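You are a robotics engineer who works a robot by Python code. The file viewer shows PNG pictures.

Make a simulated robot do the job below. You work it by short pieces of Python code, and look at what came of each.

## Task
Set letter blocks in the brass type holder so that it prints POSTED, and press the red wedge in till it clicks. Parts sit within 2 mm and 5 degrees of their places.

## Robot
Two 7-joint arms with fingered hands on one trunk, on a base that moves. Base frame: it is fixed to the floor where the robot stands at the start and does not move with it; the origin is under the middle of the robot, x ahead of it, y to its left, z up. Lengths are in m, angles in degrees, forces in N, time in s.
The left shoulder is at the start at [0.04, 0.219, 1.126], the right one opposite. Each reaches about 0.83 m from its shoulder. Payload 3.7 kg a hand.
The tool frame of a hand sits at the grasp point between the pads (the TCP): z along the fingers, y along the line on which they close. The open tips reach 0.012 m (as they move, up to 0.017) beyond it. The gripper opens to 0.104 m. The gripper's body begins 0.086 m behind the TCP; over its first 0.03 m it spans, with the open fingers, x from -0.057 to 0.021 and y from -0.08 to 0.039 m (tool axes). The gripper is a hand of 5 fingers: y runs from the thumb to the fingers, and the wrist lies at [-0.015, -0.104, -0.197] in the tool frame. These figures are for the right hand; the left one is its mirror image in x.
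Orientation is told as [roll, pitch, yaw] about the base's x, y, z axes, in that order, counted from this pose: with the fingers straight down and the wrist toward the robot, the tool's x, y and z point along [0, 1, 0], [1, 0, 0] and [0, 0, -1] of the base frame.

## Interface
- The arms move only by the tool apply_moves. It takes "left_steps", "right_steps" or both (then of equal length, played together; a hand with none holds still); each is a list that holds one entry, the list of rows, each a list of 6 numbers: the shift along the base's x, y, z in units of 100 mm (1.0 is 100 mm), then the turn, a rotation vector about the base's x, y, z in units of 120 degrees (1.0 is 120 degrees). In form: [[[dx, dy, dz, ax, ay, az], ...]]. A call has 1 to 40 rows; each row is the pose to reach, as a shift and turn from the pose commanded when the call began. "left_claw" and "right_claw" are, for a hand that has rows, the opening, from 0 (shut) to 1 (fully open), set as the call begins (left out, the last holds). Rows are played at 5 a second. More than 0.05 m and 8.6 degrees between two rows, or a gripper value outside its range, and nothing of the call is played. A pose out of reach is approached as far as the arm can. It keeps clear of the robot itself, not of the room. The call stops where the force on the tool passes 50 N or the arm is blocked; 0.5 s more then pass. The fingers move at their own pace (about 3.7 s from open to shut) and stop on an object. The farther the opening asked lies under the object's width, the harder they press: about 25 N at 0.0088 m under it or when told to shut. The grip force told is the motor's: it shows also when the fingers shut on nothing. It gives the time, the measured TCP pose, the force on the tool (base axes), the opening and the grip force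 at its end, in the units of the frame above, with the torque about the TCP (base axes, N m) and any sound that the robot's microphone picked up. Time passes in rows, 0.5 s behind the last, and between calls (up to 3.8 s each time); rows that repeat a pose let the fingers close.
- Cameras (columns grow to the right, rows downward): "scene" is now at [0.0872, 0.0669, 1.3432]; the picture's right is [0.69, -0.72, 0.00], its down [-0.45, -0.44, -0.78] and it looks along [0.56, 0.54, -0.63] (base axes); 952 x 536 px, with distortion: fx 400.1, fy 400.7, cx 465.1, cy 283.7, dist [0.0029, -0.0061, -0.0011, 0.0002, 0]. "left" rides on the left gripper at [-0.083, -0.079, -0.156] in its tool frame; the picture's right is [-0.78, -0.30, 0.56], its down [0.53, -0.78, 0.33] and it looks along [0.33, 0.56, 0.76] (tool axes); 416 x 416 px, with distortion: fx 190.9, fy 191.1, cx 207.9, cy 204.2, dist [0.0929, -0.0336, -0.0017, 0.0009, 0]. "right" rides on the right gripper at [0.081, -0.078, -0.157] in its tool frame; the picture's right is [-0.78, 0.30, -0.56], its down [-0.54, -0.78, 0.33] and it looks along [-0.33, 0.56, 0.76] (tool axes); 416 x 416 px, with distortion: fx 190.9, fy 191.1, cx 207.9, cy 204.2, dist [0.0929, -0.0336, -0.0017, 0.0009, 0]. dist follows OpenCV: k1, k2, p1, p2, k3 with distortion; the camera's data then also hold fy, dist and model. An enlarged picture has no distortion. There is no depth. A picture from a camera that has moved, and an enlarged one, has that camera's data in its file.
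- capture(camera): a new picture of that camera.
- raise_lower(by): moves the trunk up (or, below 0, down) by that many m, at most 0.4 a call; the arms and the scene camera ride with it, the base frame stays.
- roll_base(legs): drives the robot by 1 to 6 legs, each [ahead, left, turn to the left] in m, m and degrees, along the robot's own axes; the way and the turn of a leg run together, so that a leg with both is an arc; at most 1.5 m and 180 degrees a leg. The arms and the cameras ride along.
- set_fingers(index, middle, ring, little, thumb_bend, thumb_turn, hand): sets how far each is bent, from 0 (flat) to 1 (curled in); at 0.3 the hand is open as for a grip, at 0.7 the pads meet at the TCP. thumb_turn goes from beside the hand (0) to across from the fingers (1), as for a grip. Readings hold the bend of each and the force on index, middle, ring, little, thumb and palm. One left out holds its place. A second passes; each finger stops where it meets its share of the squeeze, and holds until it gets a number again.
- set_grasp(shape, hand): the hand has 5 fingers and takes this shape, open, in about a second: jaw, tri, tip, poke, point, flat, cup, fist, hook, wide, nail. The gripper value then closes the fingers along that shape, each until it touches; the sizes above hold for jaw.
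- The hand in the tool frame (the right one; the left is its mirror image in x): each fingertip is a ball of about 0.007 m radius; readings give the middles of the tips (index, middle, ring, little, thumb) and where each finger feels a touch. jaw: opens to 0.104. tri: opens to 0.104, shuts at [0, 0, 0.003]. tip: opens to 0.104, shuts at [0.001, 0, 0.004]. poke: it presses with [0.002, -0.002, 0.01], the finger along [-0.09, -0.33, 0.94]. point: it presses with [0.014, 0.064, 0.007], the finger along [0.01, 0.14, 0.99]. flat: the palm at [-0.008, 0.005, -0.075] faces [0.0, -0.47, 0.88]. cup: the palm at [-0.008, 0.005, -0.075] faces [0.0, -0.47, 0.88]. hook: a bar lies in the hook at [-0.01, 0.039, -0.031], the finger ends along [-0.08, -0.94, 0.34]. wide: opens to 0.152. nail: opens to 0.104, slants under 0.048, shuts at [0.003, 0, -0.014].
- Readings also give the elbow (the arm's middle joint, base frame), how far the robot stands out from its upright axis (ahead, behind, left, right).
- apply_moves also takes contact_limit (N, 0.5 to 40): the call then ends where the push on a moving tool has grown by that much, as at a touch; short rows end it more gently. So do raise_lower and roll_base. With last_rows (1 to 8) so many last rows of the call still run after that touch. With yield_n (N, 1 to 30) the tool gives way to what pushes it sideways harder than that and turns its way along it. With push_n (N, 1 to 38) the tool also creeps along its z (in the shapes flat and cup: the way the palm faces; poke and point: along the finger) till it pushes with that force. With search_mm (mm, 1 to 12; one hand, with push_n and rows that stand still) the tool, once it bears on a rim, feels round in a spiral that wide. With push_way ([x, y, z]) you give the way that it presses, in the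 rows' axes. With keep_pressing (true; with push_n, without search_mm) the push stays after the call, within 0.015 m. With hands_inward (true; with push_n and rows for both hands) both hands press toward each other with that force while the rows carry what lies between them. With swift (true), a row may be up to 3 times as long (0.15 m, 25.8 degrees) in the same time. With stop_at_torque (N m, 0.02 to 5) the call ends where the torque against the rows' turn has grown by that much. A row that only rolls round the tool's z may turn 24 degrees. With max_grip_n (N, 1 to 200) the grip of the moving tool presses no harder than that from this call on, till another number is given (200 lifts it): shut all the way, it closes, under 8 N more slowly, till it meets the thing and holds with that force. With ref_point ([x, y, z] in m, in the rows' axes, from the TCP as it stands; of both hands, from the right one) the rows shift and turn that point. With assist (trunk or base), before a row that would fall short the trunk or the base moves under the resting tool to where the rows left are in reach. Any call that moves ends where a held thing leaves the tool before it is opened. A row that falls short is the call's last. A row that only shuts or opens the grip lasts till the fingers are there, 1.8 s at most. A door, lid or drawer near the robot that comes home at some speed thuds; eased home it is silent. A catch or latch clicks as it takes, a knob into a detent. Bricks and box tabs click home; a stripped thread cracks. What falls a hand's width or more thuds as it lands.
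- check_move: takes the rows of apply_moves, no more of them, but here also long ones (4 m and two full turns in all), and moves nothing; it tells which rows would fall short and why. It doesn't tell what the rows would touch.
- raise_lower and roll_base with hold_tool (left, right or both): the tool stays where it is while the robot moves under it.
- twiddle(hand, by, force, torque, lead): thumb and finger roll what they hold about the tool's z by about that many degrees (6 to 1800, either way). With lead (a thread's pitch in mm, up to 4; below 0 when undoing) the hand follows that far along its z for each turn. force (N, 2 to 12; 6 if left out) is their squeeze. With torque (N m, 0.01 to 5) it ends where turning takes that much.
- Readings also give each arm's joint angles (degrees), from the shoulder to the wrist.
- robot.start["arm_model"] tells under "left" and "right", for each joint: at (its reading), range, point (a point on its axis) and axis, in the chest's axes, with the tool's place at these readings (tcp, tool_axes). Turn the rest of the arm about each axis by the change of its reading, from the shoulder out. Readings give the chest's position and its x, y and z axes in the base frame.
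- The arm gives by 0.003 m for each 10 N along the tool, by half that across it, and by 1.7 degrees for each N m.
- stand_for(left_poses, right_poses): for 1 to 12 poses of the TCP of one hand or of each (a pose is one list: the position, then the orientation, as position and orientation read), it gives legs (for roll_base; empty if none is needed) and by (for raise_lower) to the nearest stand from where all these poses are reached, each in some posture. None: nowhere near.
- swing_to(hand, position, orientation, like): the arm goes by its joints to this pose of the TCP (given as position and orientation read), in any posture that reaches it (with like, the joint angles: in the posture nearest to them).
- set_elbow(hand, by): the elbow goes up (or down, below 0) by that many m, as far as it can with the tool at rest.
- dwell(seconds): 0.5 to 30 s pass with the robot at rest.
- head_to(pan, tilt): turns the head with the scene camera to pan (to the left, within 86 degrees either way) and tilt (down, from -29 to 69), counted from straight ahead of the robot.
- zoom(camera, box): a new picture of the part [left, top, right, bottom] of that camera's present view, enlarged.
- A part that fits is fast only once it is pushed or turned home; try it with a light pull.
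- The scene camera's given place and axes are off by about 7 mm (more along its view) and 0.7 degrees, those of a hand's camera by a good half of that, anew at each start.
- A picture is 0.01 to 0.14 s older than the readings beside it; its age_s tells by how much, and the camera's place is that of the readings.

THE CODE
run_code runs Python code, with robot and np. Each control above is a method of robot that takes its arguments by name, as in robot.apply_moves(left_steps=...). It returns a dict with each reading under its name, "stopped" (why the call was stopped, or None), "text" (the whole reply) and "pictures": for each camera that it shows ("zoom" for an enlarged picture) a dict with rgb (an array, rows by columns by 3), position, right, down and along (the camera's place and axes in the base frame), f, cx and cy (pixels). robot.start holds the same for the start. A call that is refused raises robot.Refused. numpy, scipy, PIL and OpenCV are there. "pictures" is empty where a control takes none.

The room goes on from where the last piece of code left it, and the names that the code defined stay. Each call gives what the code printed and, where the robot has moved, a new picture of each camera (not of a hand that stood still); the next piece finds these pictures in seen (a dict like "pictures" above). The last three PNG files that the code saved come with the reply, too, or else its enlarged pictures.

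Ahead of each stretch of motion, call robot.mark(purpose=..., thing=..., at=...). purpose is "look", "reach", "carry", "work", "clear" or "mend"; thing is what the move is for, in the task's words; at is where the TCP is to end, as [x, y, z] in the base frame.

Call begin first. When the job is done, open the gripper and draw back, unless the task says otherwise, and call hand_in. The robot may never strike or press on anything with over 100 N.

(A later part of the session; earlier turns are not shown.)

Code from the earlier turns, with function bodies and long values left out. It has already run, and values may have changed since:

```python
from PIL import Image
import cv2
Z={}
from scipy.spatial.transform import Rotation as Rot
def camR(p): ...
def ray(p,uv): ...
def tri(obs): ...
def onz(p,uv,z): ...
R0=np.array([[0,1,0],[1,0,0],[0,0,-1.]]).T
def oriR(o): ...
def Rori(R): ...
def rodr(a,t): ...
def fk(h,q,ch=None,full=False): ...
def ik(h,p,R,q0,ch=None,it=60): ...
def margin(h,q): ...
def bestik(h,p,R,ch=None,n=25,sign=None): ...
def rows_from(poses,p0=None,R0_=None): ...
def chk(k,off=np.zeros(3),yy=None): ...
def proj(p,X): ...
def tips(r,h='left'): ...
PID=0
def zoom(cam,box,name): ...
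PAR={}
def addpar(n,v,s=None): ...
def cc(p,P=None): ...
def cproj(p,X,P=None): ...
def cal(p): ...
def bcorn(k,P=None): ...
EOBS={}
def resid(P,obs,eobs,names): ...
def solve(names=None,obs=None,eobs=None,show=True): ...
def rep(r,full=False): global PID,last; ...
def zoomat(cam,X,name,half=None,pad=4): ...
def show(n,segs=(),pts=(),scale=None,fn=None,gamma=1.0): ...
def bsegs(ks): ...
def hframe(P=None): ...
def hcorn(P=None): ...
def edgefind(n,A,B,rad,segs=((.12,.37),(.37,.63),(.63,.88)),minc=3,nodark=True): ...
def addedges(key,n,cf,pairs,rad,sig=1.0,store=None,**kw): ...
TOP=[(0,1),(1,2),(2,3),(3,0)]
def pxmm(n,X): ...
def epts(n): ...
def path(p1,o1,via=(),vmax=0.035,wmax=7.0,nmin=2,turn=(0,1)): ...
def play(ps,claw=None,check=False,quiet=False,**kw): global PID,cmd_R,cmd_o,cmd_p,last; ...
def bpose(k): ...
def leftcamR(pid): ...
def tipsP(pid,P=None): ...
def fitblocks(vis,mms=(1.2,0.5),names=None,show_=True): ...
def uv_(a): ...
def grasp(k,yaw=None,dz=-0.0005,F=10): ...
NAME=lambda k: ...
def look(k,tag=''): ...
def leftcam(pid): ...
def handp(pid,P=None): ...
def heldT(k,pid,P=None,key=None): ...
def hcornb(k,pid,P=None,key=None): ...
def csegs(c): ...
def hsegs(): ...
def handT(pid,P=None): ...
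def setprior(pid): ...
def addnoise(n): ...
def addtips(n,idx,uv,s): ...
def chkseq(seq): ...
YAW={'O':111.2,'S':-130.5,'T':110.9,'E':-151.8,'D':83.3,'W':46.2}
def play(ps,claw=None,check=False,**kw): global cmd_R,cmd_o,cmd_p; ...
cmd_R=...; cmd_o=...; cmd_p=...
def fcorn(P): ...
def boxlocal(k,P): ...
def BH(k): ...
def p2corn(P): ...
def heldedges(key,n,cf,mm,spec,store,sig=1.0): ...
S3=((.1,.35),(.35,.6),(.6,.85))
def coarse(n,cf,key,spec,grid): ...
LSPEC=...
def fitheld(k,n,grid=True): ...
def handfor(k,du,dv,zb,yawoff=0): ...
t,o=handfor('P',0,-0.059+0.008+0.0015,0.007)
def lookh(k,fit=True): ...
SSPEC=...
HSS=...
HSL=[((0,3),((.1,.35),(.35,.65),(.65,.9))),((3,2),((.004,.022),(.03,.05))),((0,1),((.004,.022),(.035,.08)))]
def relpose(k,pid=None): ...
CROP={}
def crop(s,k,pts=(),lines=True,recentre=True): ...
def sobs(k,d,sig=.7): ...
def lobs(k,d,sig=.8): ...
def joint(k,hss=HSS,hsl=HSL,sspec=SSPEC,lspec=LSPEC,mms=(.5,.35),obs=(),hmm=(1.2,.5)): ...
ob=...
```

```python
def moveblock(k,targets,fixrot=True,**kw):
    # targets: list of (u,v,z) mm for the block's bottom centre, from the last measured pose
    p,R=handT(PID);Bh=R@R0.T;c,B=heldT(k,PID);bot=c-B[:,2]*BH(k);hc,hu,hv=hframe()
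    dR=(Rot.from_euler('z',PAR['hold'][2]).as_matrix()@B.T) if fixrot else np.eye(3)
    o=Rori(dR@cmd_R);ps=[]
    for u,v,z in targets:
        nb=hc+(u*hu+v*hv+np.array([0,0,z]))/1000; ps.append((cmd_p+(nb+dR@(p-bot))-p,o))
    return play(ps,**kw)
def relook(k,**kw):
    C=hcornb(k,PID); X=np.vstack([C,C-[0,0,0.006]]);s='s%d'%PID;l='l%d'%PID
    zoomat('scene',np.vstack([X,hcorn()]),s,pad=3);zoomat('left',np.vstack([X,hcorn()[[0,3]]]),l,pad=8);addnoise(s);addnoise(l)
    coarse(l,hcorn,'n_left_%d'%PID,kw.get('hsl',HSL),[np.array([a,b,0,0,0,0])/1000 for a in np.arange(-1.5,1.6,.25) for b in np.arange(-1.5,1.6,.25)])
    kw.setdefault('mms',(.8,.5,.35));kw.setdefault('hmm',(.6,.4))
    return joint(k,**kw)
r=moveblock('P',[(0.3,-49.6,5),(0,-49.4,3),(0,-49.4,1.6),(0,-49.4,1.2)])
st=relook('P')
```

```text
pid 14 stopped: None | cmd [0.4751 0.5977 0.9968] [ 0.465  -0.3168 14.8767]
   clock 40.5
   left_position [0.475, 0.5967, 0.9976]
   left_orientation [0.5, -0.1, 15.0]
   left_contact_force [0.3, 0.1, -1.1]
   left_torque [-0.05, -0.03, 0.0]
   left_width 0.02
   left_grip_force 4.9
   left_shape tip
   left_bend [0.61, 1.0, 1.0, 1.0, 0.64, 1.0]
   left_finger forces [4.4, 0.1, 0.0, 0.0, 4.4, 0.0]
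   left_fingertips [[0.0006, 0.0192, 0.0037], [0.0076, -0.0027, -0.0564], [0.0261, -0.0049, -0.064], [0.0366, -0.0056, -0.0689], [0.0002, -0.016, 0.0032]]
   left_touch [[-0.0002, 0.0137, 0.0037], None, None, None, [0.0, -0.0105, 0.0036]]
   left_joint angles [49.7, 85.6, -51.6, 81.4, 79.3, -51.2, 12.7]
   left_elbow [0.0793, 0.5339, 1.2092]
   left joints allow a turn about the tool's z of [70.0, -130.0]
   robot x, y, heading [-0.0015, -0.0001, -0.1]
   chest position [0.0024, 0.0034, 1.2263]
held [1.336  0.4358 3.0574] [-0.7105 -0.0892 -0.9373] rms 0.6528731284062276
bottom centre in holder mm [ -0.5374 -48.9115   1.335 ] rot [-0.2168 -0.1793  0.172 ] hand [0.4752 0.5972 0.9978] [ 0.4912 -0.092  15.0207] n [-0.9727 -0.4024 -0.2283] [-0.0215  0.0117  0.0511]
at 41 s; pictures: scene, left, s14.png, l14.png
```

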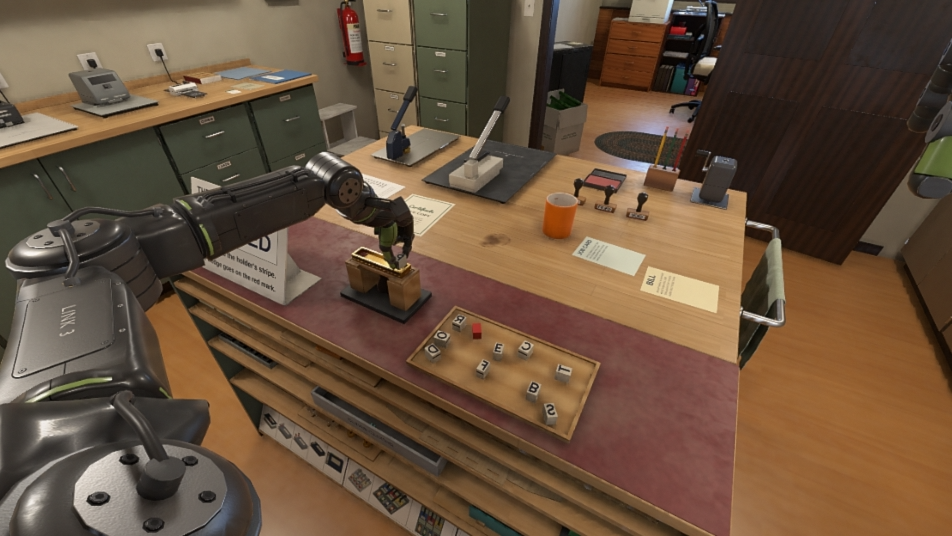

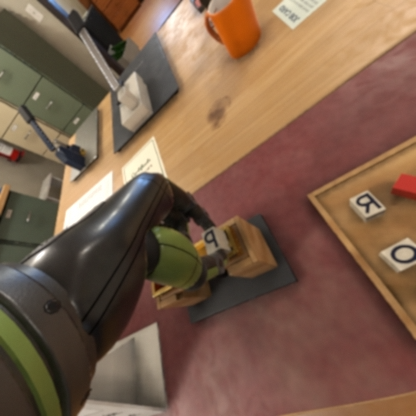

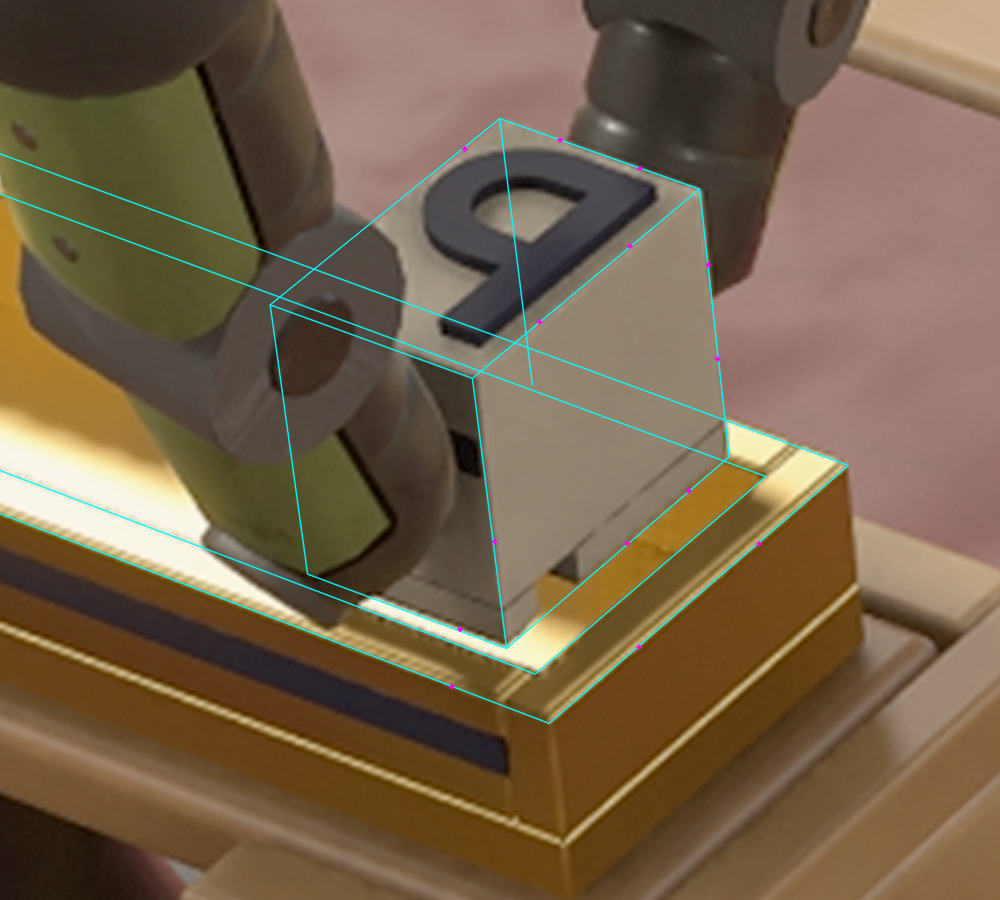

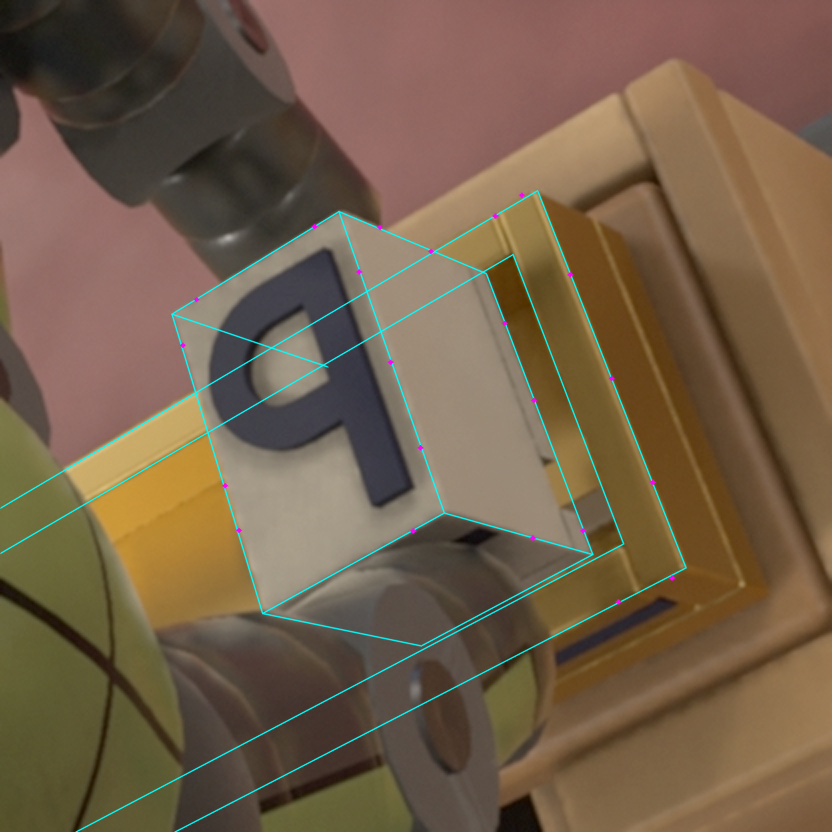

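```python
r=moveblock('P',[(0,-49.2,0.8),(0,-49.3,0),(0,-49.3,-1),(0,-49.3,-2.2),(0,-49.5,-3.6),(0,-49.8,-5),(0,-50.3,-6.2),(0,-50.8,-6.5),(0,-51.1,-6.5)],fixrot=False,contact_limit=2.5)
LSPEC_IN=[((2,1),((.03,.18),(.5,.65),(.65,.8))),((3,0),((.05,.35),(.35,.65),(.65,.92))),((3,2),((.04,.25),(.75,.96))),((3,7),((.1,.45),)),((0,1),((.04,.3),))]
SSPEC_IN=[((2,3),((.1,.5),(.5,.9))),((3,0),((.1,.5),(.5,.9))),((2,1),((.05,.25),)),((3,7),((.1,.45),)),((0,4),((.05,.2),(.38,.55))),((0,1),((.05,.25),))]
st=relook('P',lspec=LSPEC_IN,sspec=SSPEC_IN)
```

```text
pid 15 stopped: None | cmd [0.4761 0.5957 0.989 ] [ 0.465  -0.3168 14.8767]
   clock 42.5
   left_position [0.4759, 0.596, 0.9901]
   left_orientation [0.5, -0.2, 15.0]
   left_contact_force [0.1, -0.8, 1.1]
   left_torque [-0.02, 0.02, 0.01]
   left_width 0.02
   left_grip_force 5.1
   left_shape tip
   left_bend [0.61, 1.0, 1.0, 1.0, 0.64, 1.0]
   left_finger forces [4.5, 0.0, 0.1, 0.0, 4.3, 0.1]
   left_fingertips [[0.0006, 0.0192, 0.0037], [0.0076, -0.0027, -0.0564], [0.0261, -0.0049, -0.064], [0.0366, -0.0056, -0.0689], [0.0002, -0.016, 0.0032]]
   left_touch [[0.0, 0.0137, 0.004], None, None, None, [0.0006, -0.01, 0.0034]]
   left_joint angles [48.9, 85.3, -52.1, 81.3, 79.0, -50.0, 13.2]
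   left_elbow [0.0831, 0.5348, 1.2083]
   left joints allow a turn about the tool's z of [70.0, -130.0]
   robot x, y, heading [-0.0015, -0.0001, -0.1]
   chest position [0.0024, 0.0034, 1.2263]
held [1.3317 0.5932 2.8044] [-2.6755 -0.183  -1.2   ] rms 0.8495467497689998
bottom centre in holder mm [  1.3554 -51.0407  -7.6653] rot [-2.2454 -0.4089 -0.1266] hand [0.4773 0.5961 0.989 ] [ 0.4241 -0.2092 14.9891] n [-0.1649 -0.3041  0.6247] [ 0.1654 -0.0211 -0.0031]
at 43 s; pictures: scene, left, s15.png, l15.png
```

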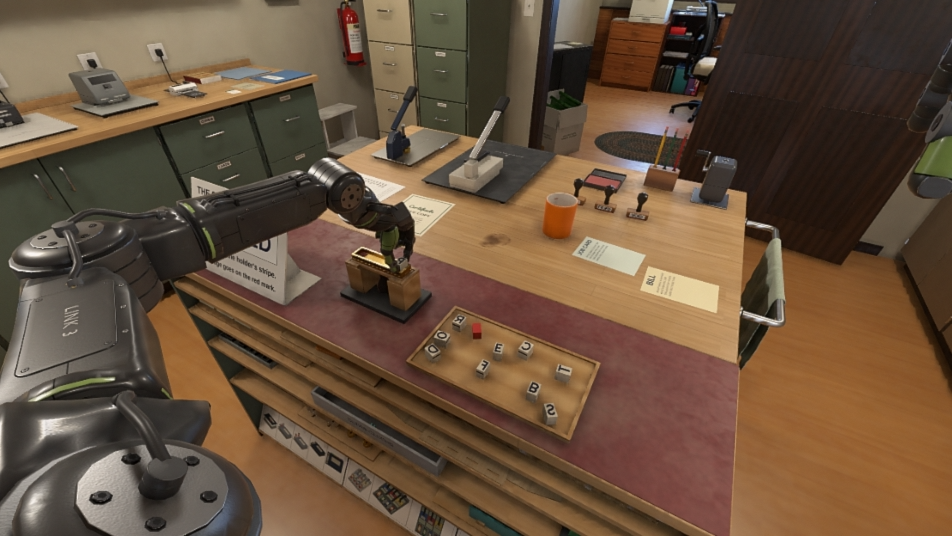

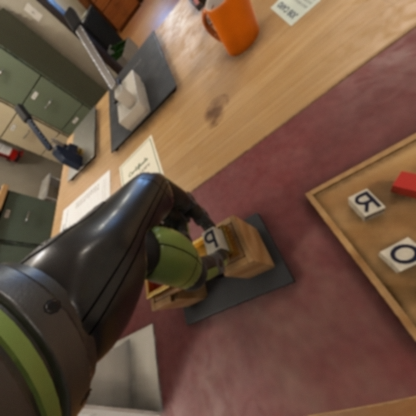

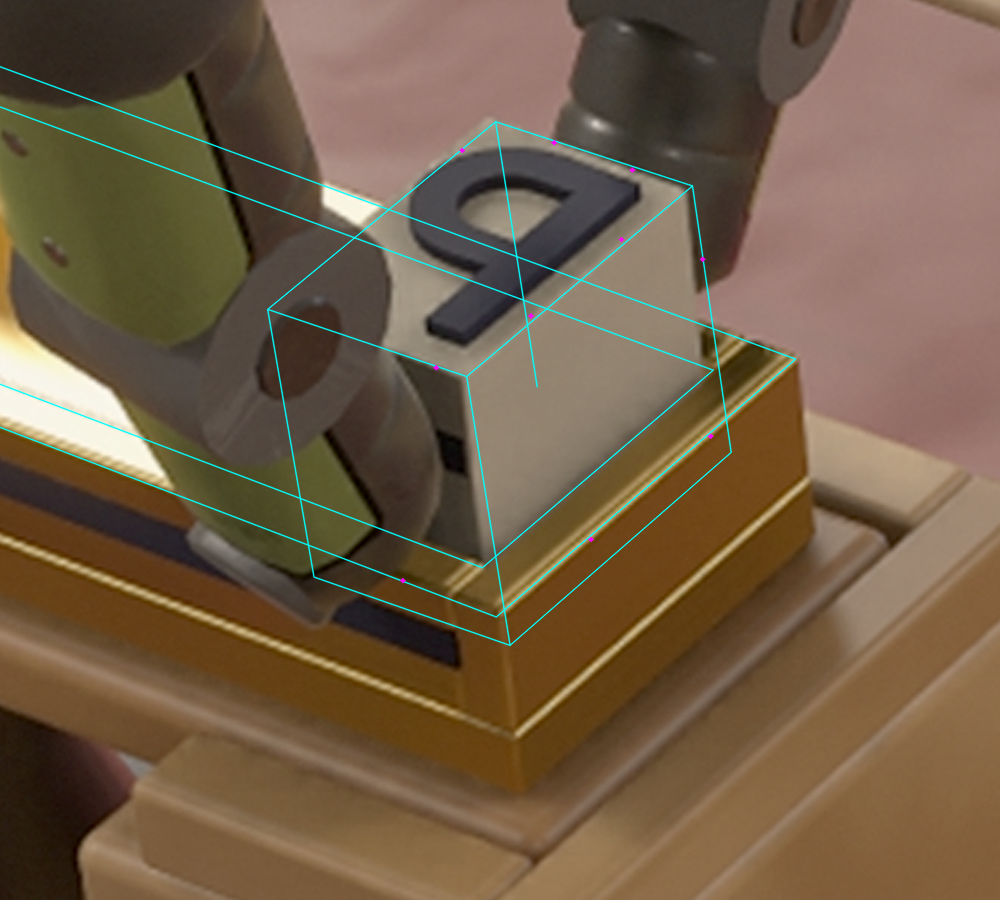

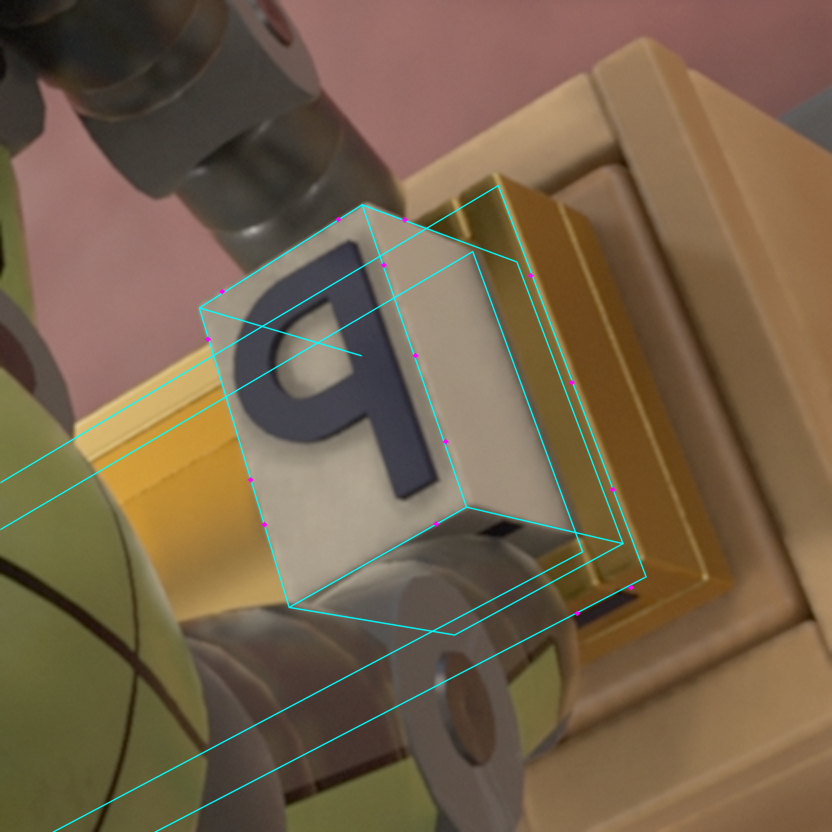

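```python
def hobs(d,sig=.6):
    idx=list(d);return ('l%d'%PID,lambda P:hcorn(P)[idx],(np.array(list(d.values()),float)+.5)/2-.5,sig)
addpar('h_P',[.00132,.0004,.0031,*np.radians([-.6,0,-.9])],[.0003]*3+[.01]*3)
st=joint('P',lspec=LSPEC_IN,sspec=SSPEC_IN,hmm=(.05,.4),obs=[hobs({3:(496,172),0:(641,563)}),sobs('P',{2:(489,117),3:(685,190),0:(461,379)})])
```

```text
held [1.262  0.3629 3.2029] [-1.0178  0.0199 -1.0315] rms 0.8102467735364641
bottom centre in holder mm [ -0.0518 -50.6804  -6.7657] rot [-0.5621 -0.1517  0.0587] hand [0.4761 0.5958 0.9895] [ 0.4527 -0.1703 15.0017] n [-0.056   0.3376 -0.4408] [0.0109 0.0162 0.0534]
at 43 s; pictures: s15.png, l15.png
```

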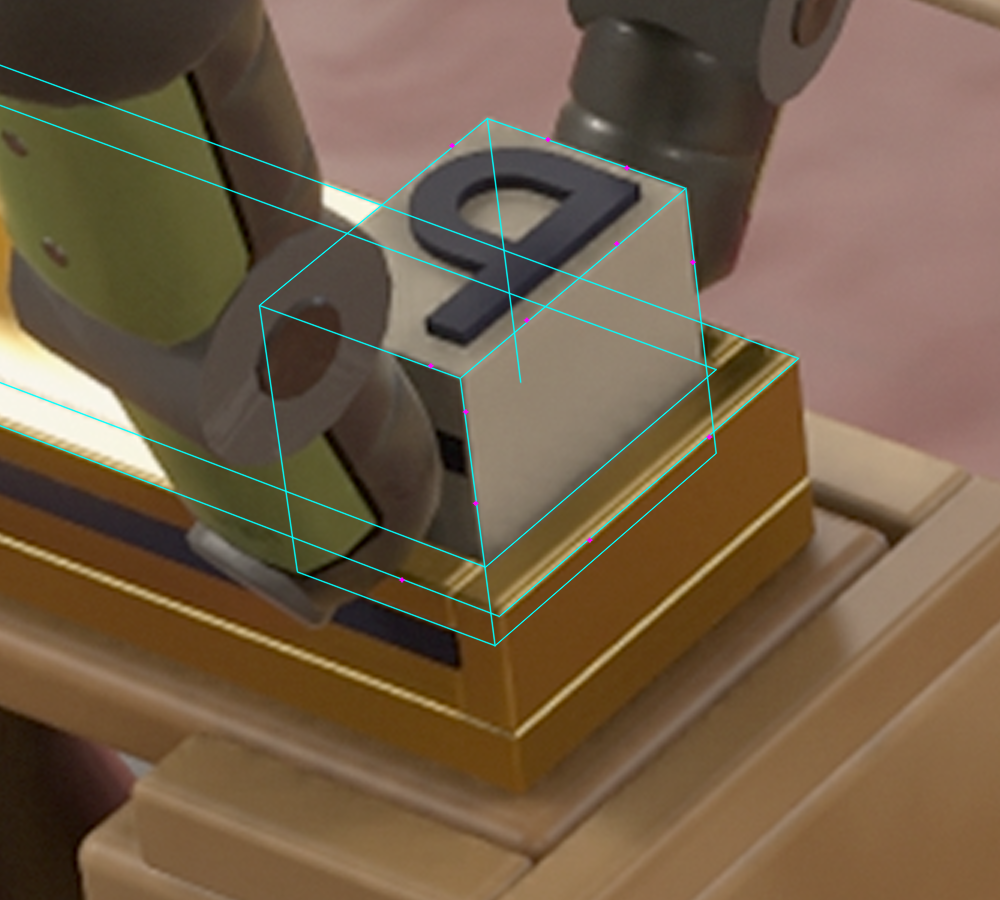

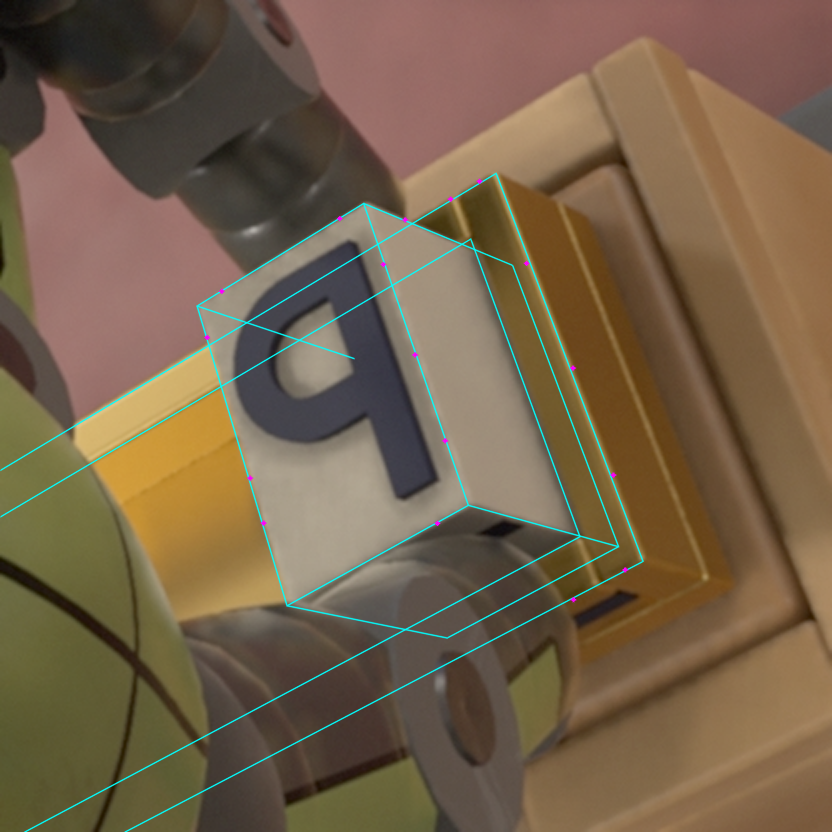

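```python
robot.mark(purpose='clear',thing='letter block P',at=[float(x) for x in cmd_p+[0,0,0.03]])
r=play([(cmd_p,cmd_o)]*2,claw=0.40)
PL={}
def pcorn(k,P=None):
    P=PAR if P is None else P
    hc,hu,hv=hframe(P);M=np.array([hu,hv,[0,0,1]]).T;q=P['p_'+k];L=boxlocal(k,P);L=L-[0,0,L[4,2]]
    return hc+(q[:3]+L@cv2.Rodrigues(q[3:])[0].T)@M.T
def placed(k,v): addpar('p_'+k,[0,v/1000,-0.010,0,0,0],[.0004,.002,.002,.03,.02,.02]);PL[k]=1
def seeplaced(k):
    s='s%d'%PID;l='l%d'%PID;C=pcorn(k)
    zoomat('scene',np.vstack([C,hcorn()]),s,pad=3);zoomat('left',np.vstack([C,hcorn()[[0,3]]]),l,pad=12);addnoise(s);addnoise(l)
    for n in (s,l): show(n,[(pcorn(j)[i],pcorn(j)[(i+1)%4]) for j in PL for i in range(4)],gamma=.8)
placed('P',-50.7);seeplaced('P')
```

```text
pid 16 stopped: None | cmd [0.4761 0.5957 0.989 ] [ 0.465  -0.3168 14.8767]
   clock 44.1
   left_position [0.4758, 0.5961, 0.9902]
   left_orientation [0.5, -0.1, 15.0]
   left_contact_force [-0.1, -0.1, -0.6]
   left_mean force [0.14, -0.11, -0.12]
   left_torque [-0.04, -0.01, 0.01]
   left_width 0.0409
   left_grip_force 0.1
   left_shape tip
   left_bend [0.54, 0.93, 0.95, 0.96, 0.55, 1.0]
   left_finger forces [0.1, 0.1, 0.0, 0.0, 0.0, 0.0]
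   left_fingertips [[-0.0003, 0.0269, 0.0039], [0.0086, -0.0043, -0.0467], [0.0246, -0.008, -0.0559], [0.0358, -0.008, -0.0616], [0.0004, -0.0293, 0.0028]]
   left_joint angles [48.9, 85.3, -52.1, 81.3, 79.0, -50.0, 13.2]
   left_elbow [0.0815, 0.5297, 1.2083]
   left joints allow a turn about the tool's z of [70.0, -130.0]
   robot x, y, heading [-0.0015, -0.0001, -0.1]
   chest position [0.0024, 0.0034, 1.2263]
at 44 s; pictures: scene, left, s16.png, l16.png
```

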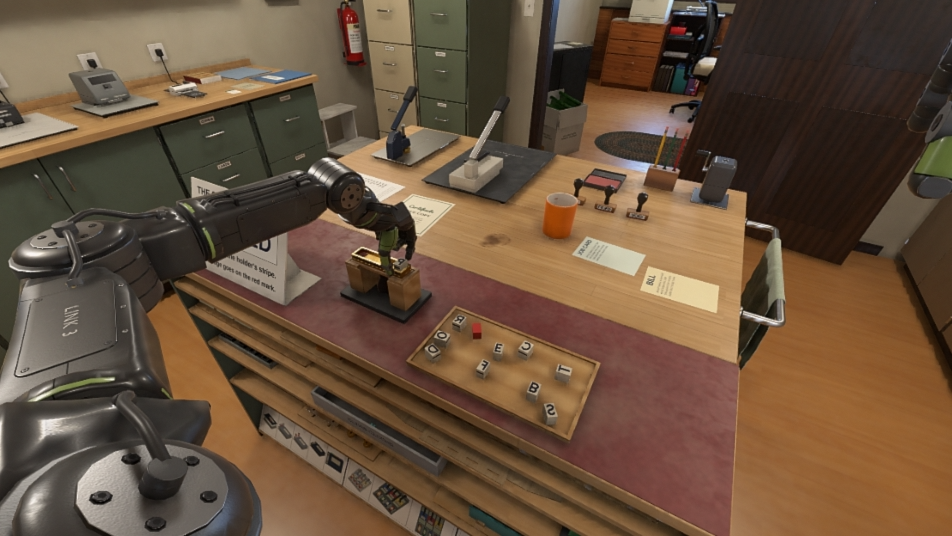

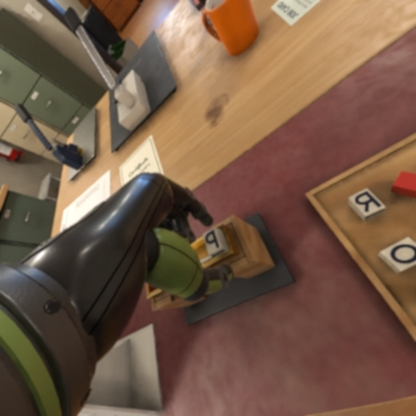

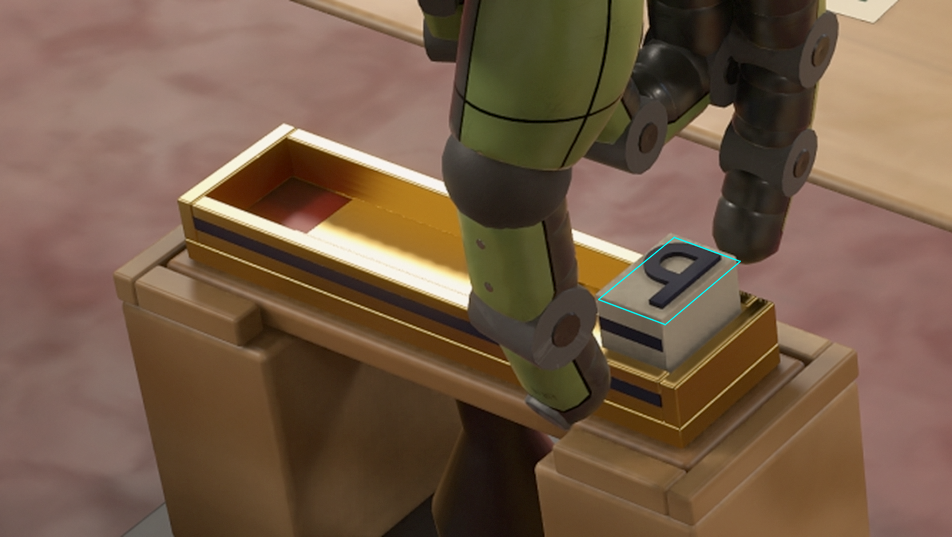

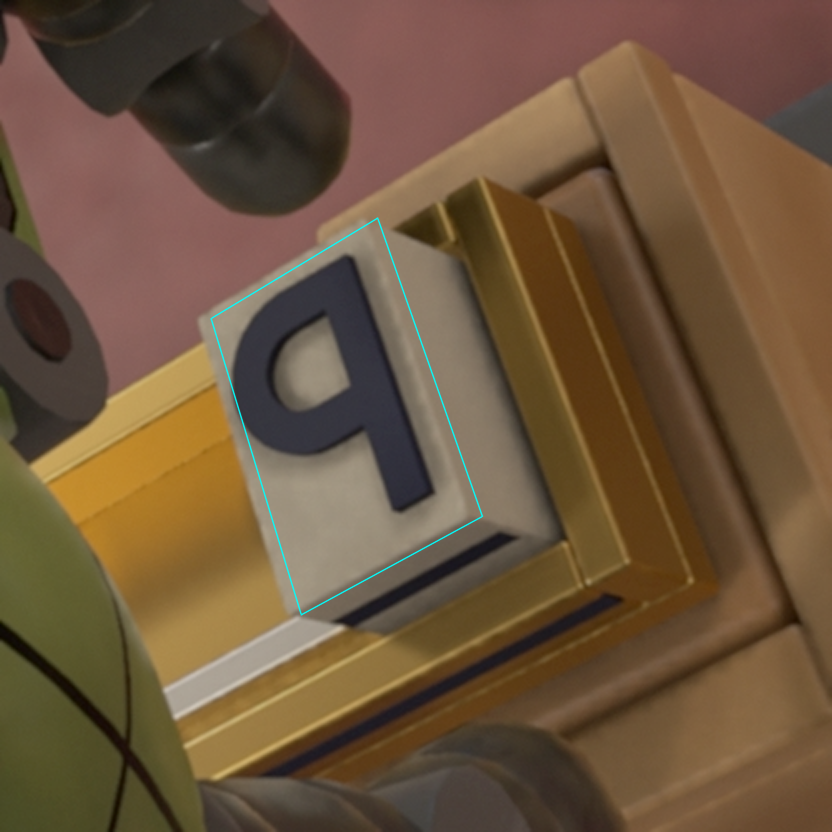

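```python
def fitplaced(k,ld,hd,sd):
    pid=PID;li=list(ld);si=list(sd)
    ob=[('l%d'%pid,lambda P:pcorn(k,P)[li],(np.array(list(ld.values()),float)+.5)/2-.5,.7),('s%d'%pid,lambda P:pcorn(k,P)[si],np.array(list(sd.values()),float),1.)]
    if hd: ob.append(hobs(hd))
    st={};heldedges('H','s%d'%pid,hcorn,.6,HSS,st,.8)
    solve(['p_'+k,'n_left_%d'%pid,'n_scene_%d'%pid],ob,list(st.values()),show=False)
    q=PAR['p_'+k];print('placed',k,q[:3]*1000,np.degrees(q[3:]))
fitplaced('P',{3:(365,218),2:(198,319),0:(470,516),1:(288,616)},{3:(483,177),0:(629,567)},{2:(672,234),3:(736,258),0:(663,322),1:(597,296)})
GU,GV,GZ=-0.0003,0.0003,-0.0033
def gtarget(k):
    p,a=bpose(k);a+=360*round((YAW[k]-a)/360);u,v=uv_(a);return p+GU*u+GV*v+[0,0,GZ],a
def lookpick(k,scene=True):
    l='l%d'%PID;s='s%d'%PID
    zoomat('left',bcorn(k),l,pad=16);key=addnoise(l)
    cf=lambda P:bcorn(k,P);spec=[(e,S3) for e in TOP]
    coarse(l,cf,key,spec,[np.array([a,b,0,0,0,0])/1000 for a in np.arange(-3,3.1,.25) for b in np.arange(-3,3.1,.25)])
    for mm in (.7,.4):
        addedges(k,l,cf,TOP,max(1.5,mm*pxmm(l,bcorn(k)[0])));solve([key],[],[EOBS[(k,l)]],show=False)
    p,R=handT(PID);T=p+np.array(last['left_fingertips'])@R.T;tg,a=gtarget(k);u,v=uv_(a);d=(p-tg)*1000
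    print('hand',p,Rori(R),'n',PAR[key][:3]*1000,'| from grasp u,v,z',d@u,d@v,d[2],'yaw',a)
    show(l,bsegs(k),epts(l)+list(cproj(Z[l],T[[0,4]])))
    if scene: zoomat('scene',np.vstack([T[[0,4]],bcorn(k)]),s,pad=10);addnoise(s);show(s,bsegs(k),cproj(Z[s],T[[0,4]]))
def tohover(k,h=0.027):
    tg,a=gtarget(k);t=tg+[0,0,h]
    robot.mark(purpose='reach',thing=NAME(k),at=[float(x) for x in tg])
    ps=path(t,[0,0,a],via=[cmd_p+[0,0,0.05],0.8*cmd_p+0.2*t+[0,0,0.075],t+[0,0,0.10],t+[0,0,0.04]],turn=(.1,.92),vmax=0.035,wmax=8.2);ps.append(ps[-1])
    return play(ps,check=True)
r=tohover('O')
if r: lookpick('O')
```

```text
placed P [  0.1736 -49.8307  -9.7094] [0.3622 0.0175 0.2309]
21 rows: every row is in reach
pid 17 stopped: None | cmd [0.4495 0.454  0.934 ] [  0.       0.     111.2808]
   clock 48.4
   left_position [0.4486, 0.4541, 0.9339]
   left_orientation [0.2, -0.1, 111.3]
   left_contact_force [0.4, -0.5, -0.3]
   left_torque [-0.04, 0.0, 0.01]
   left_width 0.0409
   left_grip_force 0.1
   left_shape tip
   left_bend [0.54, 0.93, 0.95, 0.96, 0.55, 1.0]
   left_finger forces [0.0, 0.0, 0.1, 0.0, 0.1, 0.1]
   left_fingertips [[-0.0003, 0.0269, 0.0039], [0.0086, -0.0043, -0.0467], [0.0237, -0.0073, -0.0557], [0.0358, -0.008, -0.0616], [0.0004, -0.0293, 0.0028]]
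   left_joint angles [69.4, 58.9, -78.0, 90.2, 55.6, -113.2, 138.1]
   left_elbow [0.2124, 0.4801, 1.1642]
   left joints allow a turn about the tool's z of [280.0, -40.0]
   robot x, y, heading [-0.0015, -0.0001, -0.1]
   chest position [0.0027, 0.0022, 1.2258]
hand [0.4471 0.457  0.9356] [  0.2321  -0.1232 111.2458] n [-1.9596 -2.4472  1.0889] | from grasp u,v,z 3.675466337323696 1.1645636025331327 28.55366058069464 yaw 111.28081106673042
at 48 s; pictures: scene, left, l17.png, s17.png
```

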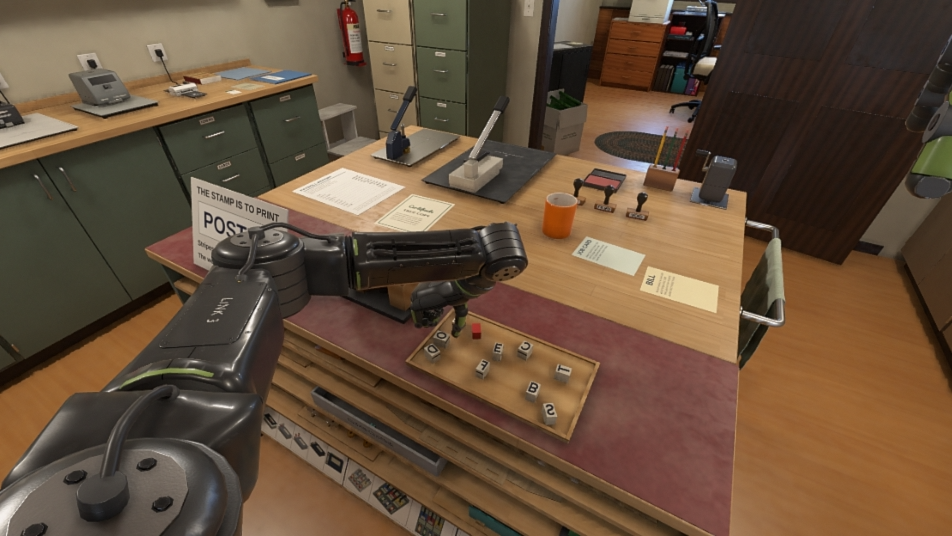

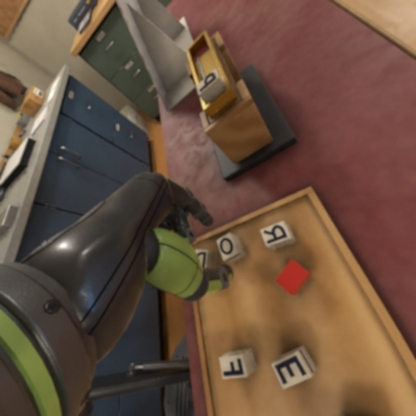

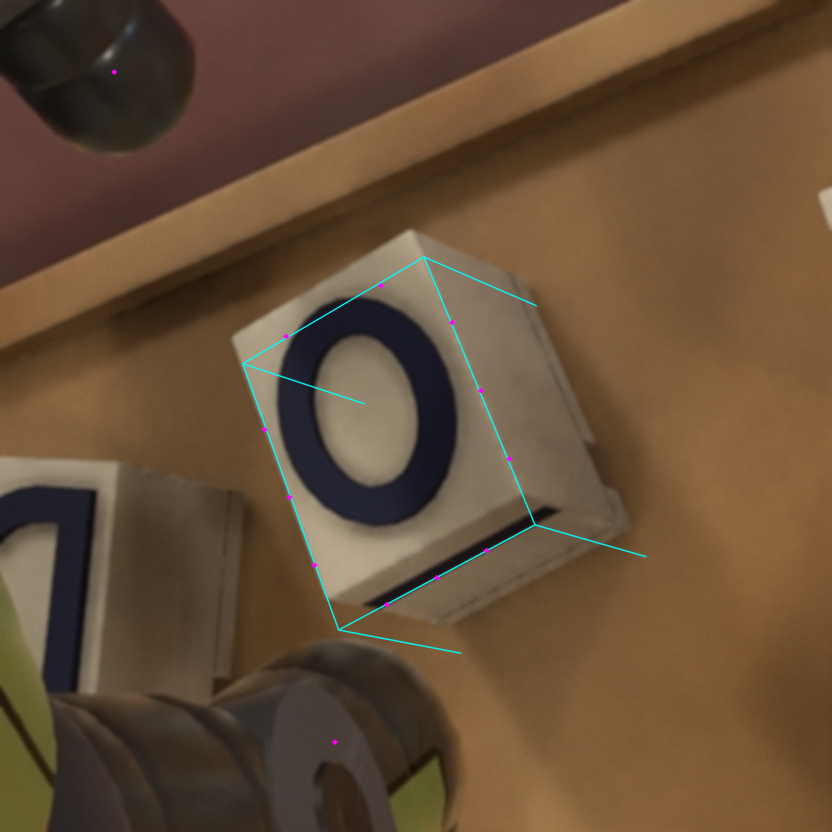

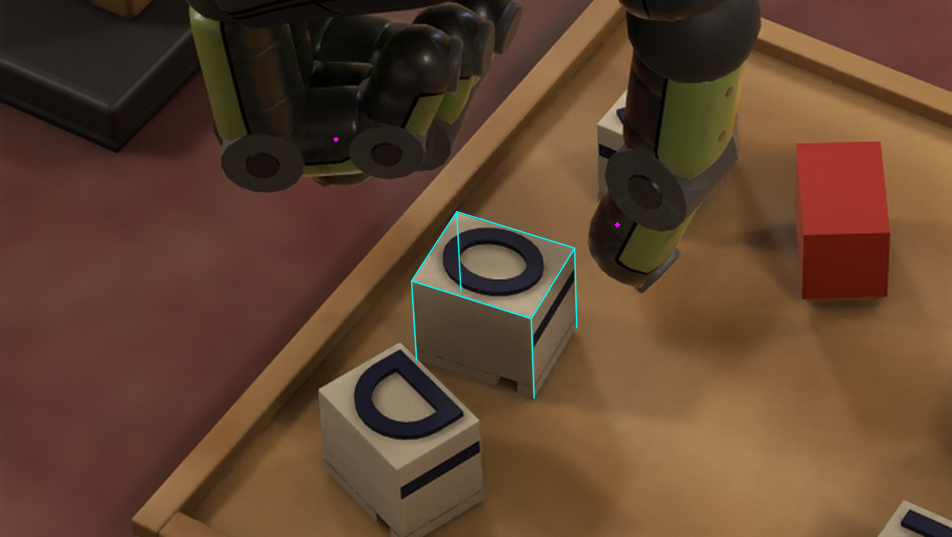

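```python
def coarse(n,cf,key,spec,grid,signed=True):
    im=cv2.GaussianBlur(Z[n]['rgb'].astype(np.float32),(0,0),1.5)
    gx=cv2.Sobel(im,cv2.CV_32F,1,0)/8;gy=cv2.Sobel(im,cv2.CV_32F,0,1)/8;best=None;H,W=im.shape[:2]
    dark=cv2.dilate(((im[...,2]>=im[...,0]-4)&(im.mean(2)<70)).astype(np.uint8),np.ones((3,3),np.uint8))
    for d in grid:
        P=dict(PAR);P[key]=PAR[key]+d;uv=cproj(Z[n],cf(P),P);s=0;cen=uv[:4].mean(0)
        for (i,j),segs in spec:
            e=uv[j]-uv[i];nn=np.array([-e[1],e[0]])/np.linalg.norm(e)
            if nn@(cen-uv[i])<0: nn=-nn
            for t0,t1 in segs:
                q0=uv[i]+np.linspace(t0,t1,10)[:,None]*e;q=np.clip(np.round(q0).astype(int),0,[W-1,H-1])
                g=(gx[q[:,1],q[:,0]]*nn[0]+gy[q[:,1],q[:,0]]*nn[1]);val=min(5,np.median(np.linalg.norm(g,axis=1)))
                if signed and i<4 and j<4:
                    qi=np.clip(np.round(q0+nn*3).astype(int),0,[W-1,H-1]);val-=8*dark[qi[:,1],qi[:,0]].mean()
                s+=val
        if best is None or s>best[0]: best=(s,d)
    PAR[key]=PAR[key]+best[1]
setprior(17);lookpick('O',scene=False)
def line3(n1,a1,b1,n2,a2,b2):
    o,d1=ray(cal(Z[n2]),a2);_,d2=ray(cal(Z[n2]),b2);N=np.cross(d1,d2);out=[]
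    for uv in (a1,b1): p,d=ray(cal(Z[n1]),uv);out.append(p+d*((o-p)@N)/(d@N))
    return np.array(out)
c,a=bpose('O');u,v=uv_(a)
for nm,L in (('inner',line3('l17',(0,345/2),(775/2,4),'s17',(160,508),(622,22))),('outer',line3('l17',(0,289/2),(625/2,0),'s17',(132,518),(612,0)))): print(nm,L,(L-c)@u,(L-c)@v)
p,R=handT(8);X,e=tri([(cal(Z['l8']),(115/2,305/2)),(cal(Z['s8']),(492,97))]);print('middle DIP',(X-p)@R,e)
X,e=tri([(cal(Z['l8']),(35/2,42/2)),(cal(Z['s8']),(583,47))]);print('middle PIP',(X-p)@R,e)
```

```text
hand [0.4476 0.4548 0.9346] [  0.238   -0.0847 111.2596] n [-1.0896 -0.291   0.6913] | from grasp u,v,z 1.3990841258017954 1.5491733675080326 27.609207213026732 yaw 111.28081106673042
inner [[0.4056 0.4662 0.902 ]
 [0.4795 0.4896 0.8892]] [0.027 0.022] [ 0.0368 -0.0406]
outer [[0.395  0.4756 0.8882]
 [0.4599 0.4983 0.8751]] [0.0396 0.0372] [ 0.0432 -0.0254]
middle DIP [ 0.0013  0.0022 -0.0329] [0.2, 0.2]
middle PIP [ 0.0006  0.0276 -0.0349] [0.5, 0.5]
at 48 s; pictures: l17.png
```

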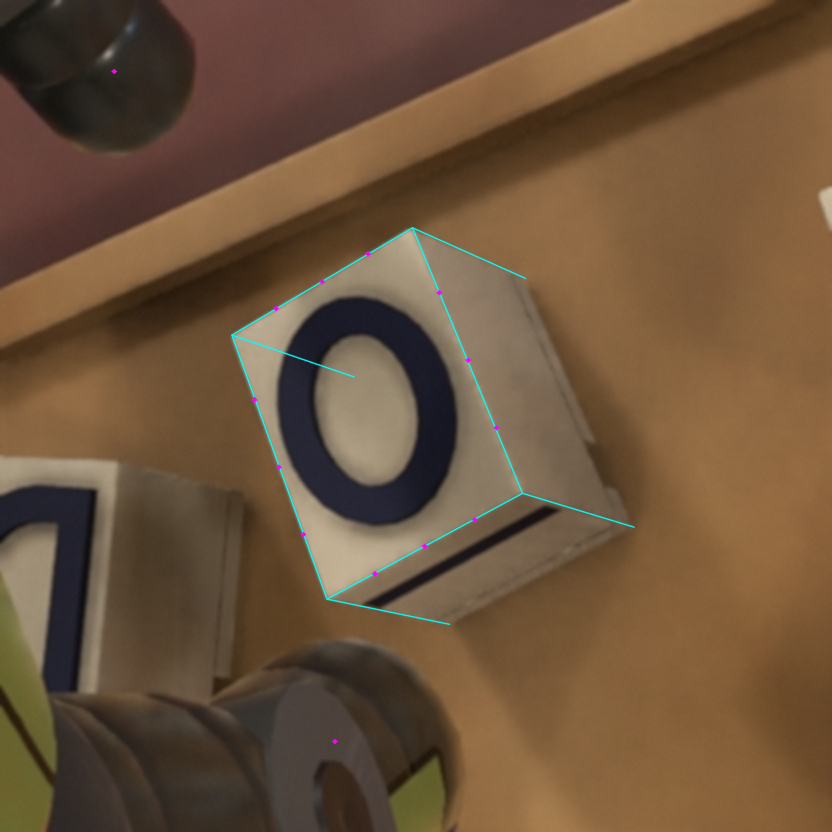

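```python
zoomat('left',bcorn('W'),'l17W',pad=10);zoomat('left',bcorn('E'),'l17E',pad=10)
fitblocks({'l17W':'W','l17E':'E'},mms=(1,.5),names=['n_left_17'],show_=False)
addtips('l17',[0],[(118/2,76/2)],4);addtips('s17',[4],[(634,236)],5)
fitblocks({'s17':'ODW'},mms=(.6,),show_=False)
for n in ('cam_left','cam_scene','blk','hold','hdim','b_O','n_left_17'): print(n,PAR[n])
def descend(k,claw=None):
    tg,a=gtarget(k);p,R=handT(PID);u,v=uv_(a);d=(p-tg)*1000;print('from grasp',d@u,d@v,d[2])
    t=cmd_p+tg-p;o=np.array([0,0,a])
    r=play(path(t,o,via=[t+[0,0,0.02]],vmax=0.007,nmin=4)+[(t,o)],claw=claw,check=True)
    if r: lookpick(k,scene=False)
descend('O',0.36)
```

```text
cam_left [-0.0064 -0.0059 -0.0025 -0.0097 -0.0004  0.0001]
cam_scene [ 0.0102 -0.0117  0.0136 -0.      0.0047 -0.0043]
blk [0.024  0.9101 0.0213]
hold [0.4656 0.6456 0.2434 0.978 ]
hdim [0.0323 0.1258 0.0248 0.1179 0.0098]
b_O [0.4502 0.4545 1.9432 0.019 ]
n_left_17 [-0.0004 -0.0001  0.0007  0.0011 -0.0006 -0.0003]
from grasp 1.2047547868136494 1.5252306858311453 27.32677666672445
7 rows: every row is in reach
pid 18 stopped: None | cmd [0.4514 0.4535 0.9067] [  0.       0.     111.3351]
   clock 49.9
   left_position [0.4512, 0.4532, 0.9062]
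   left_orientation [0.2, -0.1, 111.3]
   left_contact_force [-0.5, 0.7, -0.5]
   left_torque [-0.03, 0.03, -0.01]
   left_width 0.039
   left_grip_force 0.0
   left_shape tip
   left_bend [0.55, 0.93, 0.95, 0.96, 0.55, 1.0]
   left_finger forces [0.1, 0.0, 0.1, 0.0, 0.1, 0.0]
   left_fingertips [[-0.0017, 0.0261, 0.0039], [0.0086, -0.0043, -0.0467], [0.0248, -0.0069, -0.0548], [0.0358, -0.008, -0.0616], [0.0004, -0.0245, 0.0032]]
   left_joint angles [66.6, 57.5, -78.6, 88.0, 54.1, -110.1, 138.9]
   left_elbow [0.2144, 0.4759, 1.1545]
   left joints allow a turn about the tool's z of [120.0, -50.0]
   robot x, y, heading [-0.0015, -0.0001, -0.1]
   chest position [0.0027, 0.0022, 1.2258]
hand [0.4504 0.4537 0.9069] [  0.186   -0.111  111.2514] n [ 0.3589 -0.5718  0.7859] | from grasp u,v,z -0.5308091951962524 -0.19237276338808762 0.11098872984871555 yaw 111.3351219834782
at 50 s; pictures: scene, left, l18.png
```

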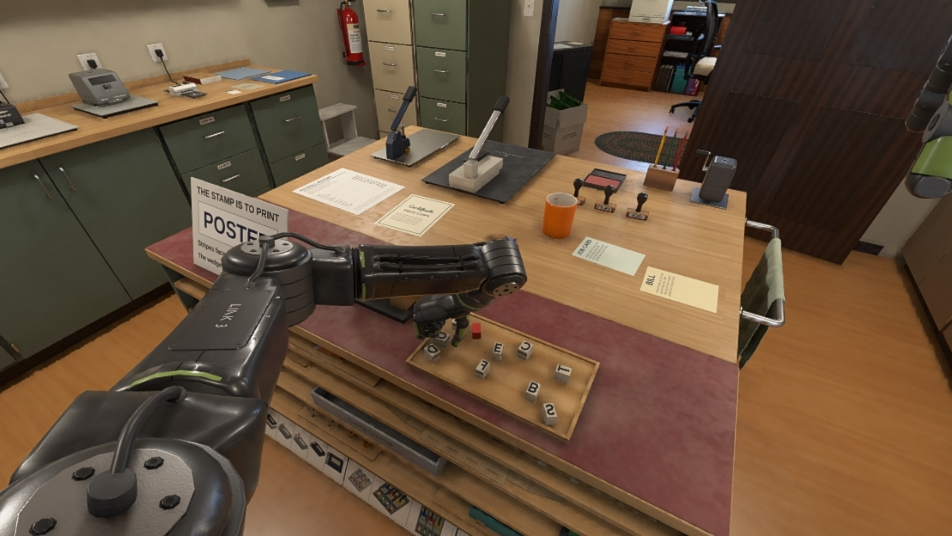

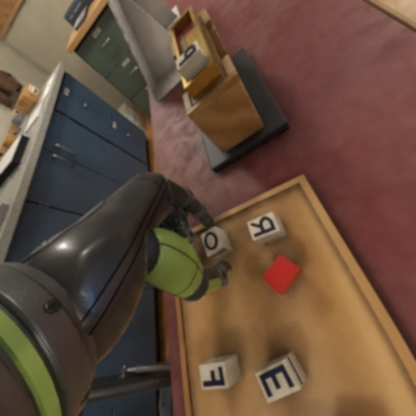

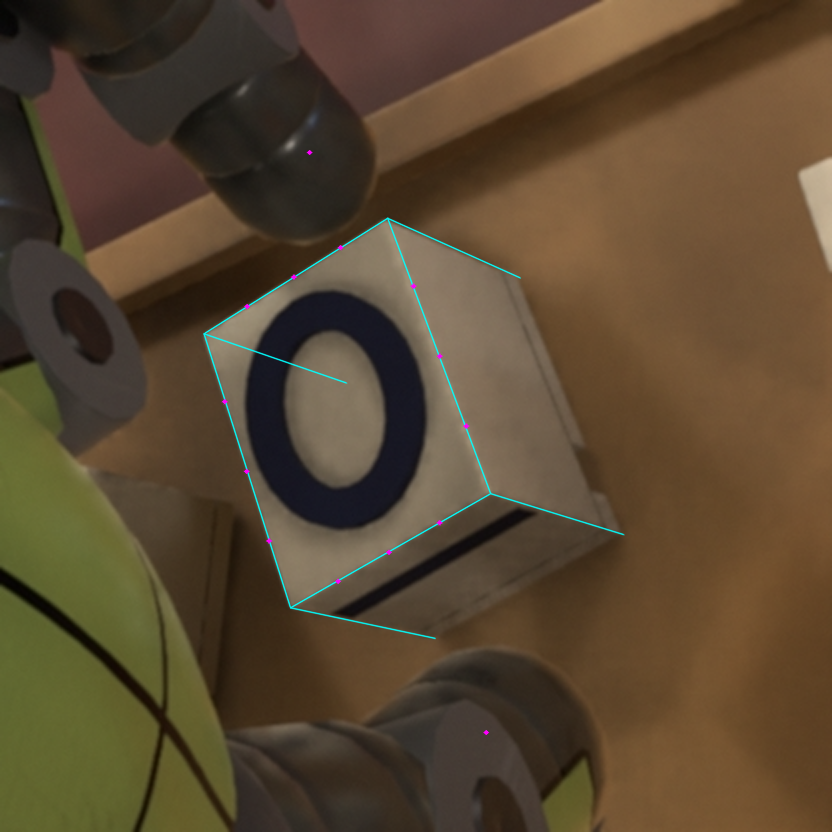

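```python
def close(k):
    p,R=handT(PID);c,a=bpose(k);h=(c-p)@(R@R0.T)
    r=play([(cmd_p,cmd_o)]*3,claw=0,max_grip_n=5)
    addpar('h_'+k,[*h,0,0,0],[.003,.0015,.0004,.02,.02,.03])
    n='l%d'%PID;zoomat('left',bcorn(k),n,pad=12);addnoise(n)
    uv,st=fitheld(k,n);show(n,csegs(hcornb(k,PID)),uv,gamma=.8)
close('O')
```

```text
pid 19 stopped: None | cmd [0.4514 0.4535 0.9067] [  0.       0.     111.3351]
   clock 52.0
   left_position [0.4513, 0.4532, 0.9064]
   left_orientation [0.2, -0.1, 111.3]
   left_contact_force [-0.4, 0.3, 0.9]
   left_mean force [-0.09, 0.0, -0.08]
   left_torque [0.01, -0.02, -0.02]
   left_width 0.0224
   left_grip_force 4.6
   left_shape tip
   left_bend [0.61, 0.98, 1.0, 1.0, 0.62, 1.0]
   left_finger forces [4.0, 0.1, 0.0, 0.0, 3.9, 0.0]
   left_fingertips [[0.0003, 0.0175, 0.0041], [0.0089, -0.0041, -0.0547], [0.0248, -0.0073, -0.0632], [0.0357, -0.007, -0.0683], [0.0006, -0.0169, 0.002]]
   left_touch [[0.0, 0.0126, 0.0045], None, None, None, [-0.0001, -0.0109, 0.0037]]
   left_joint angles [66.6, 57.5, -78.6, 88.0, 54.2, -110.1, 138.9]
   left_elbow [0.2144, 0.4759, 1.1545]
   left joints allow a turn about the tool's z of [120.0, -50.0]
   robot x, y, heading [-0.0015, -0.0001, -0.1]
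   chest position [0.0027, 0.0022, 1.2258]
held O u,v,z mm [1.6676 0.8914 1.9821] rot deg [-0.7811  0.3466  0.0554] rms 0.7297856988593736
at 52 s; pictures: scene, left, l19.png
```

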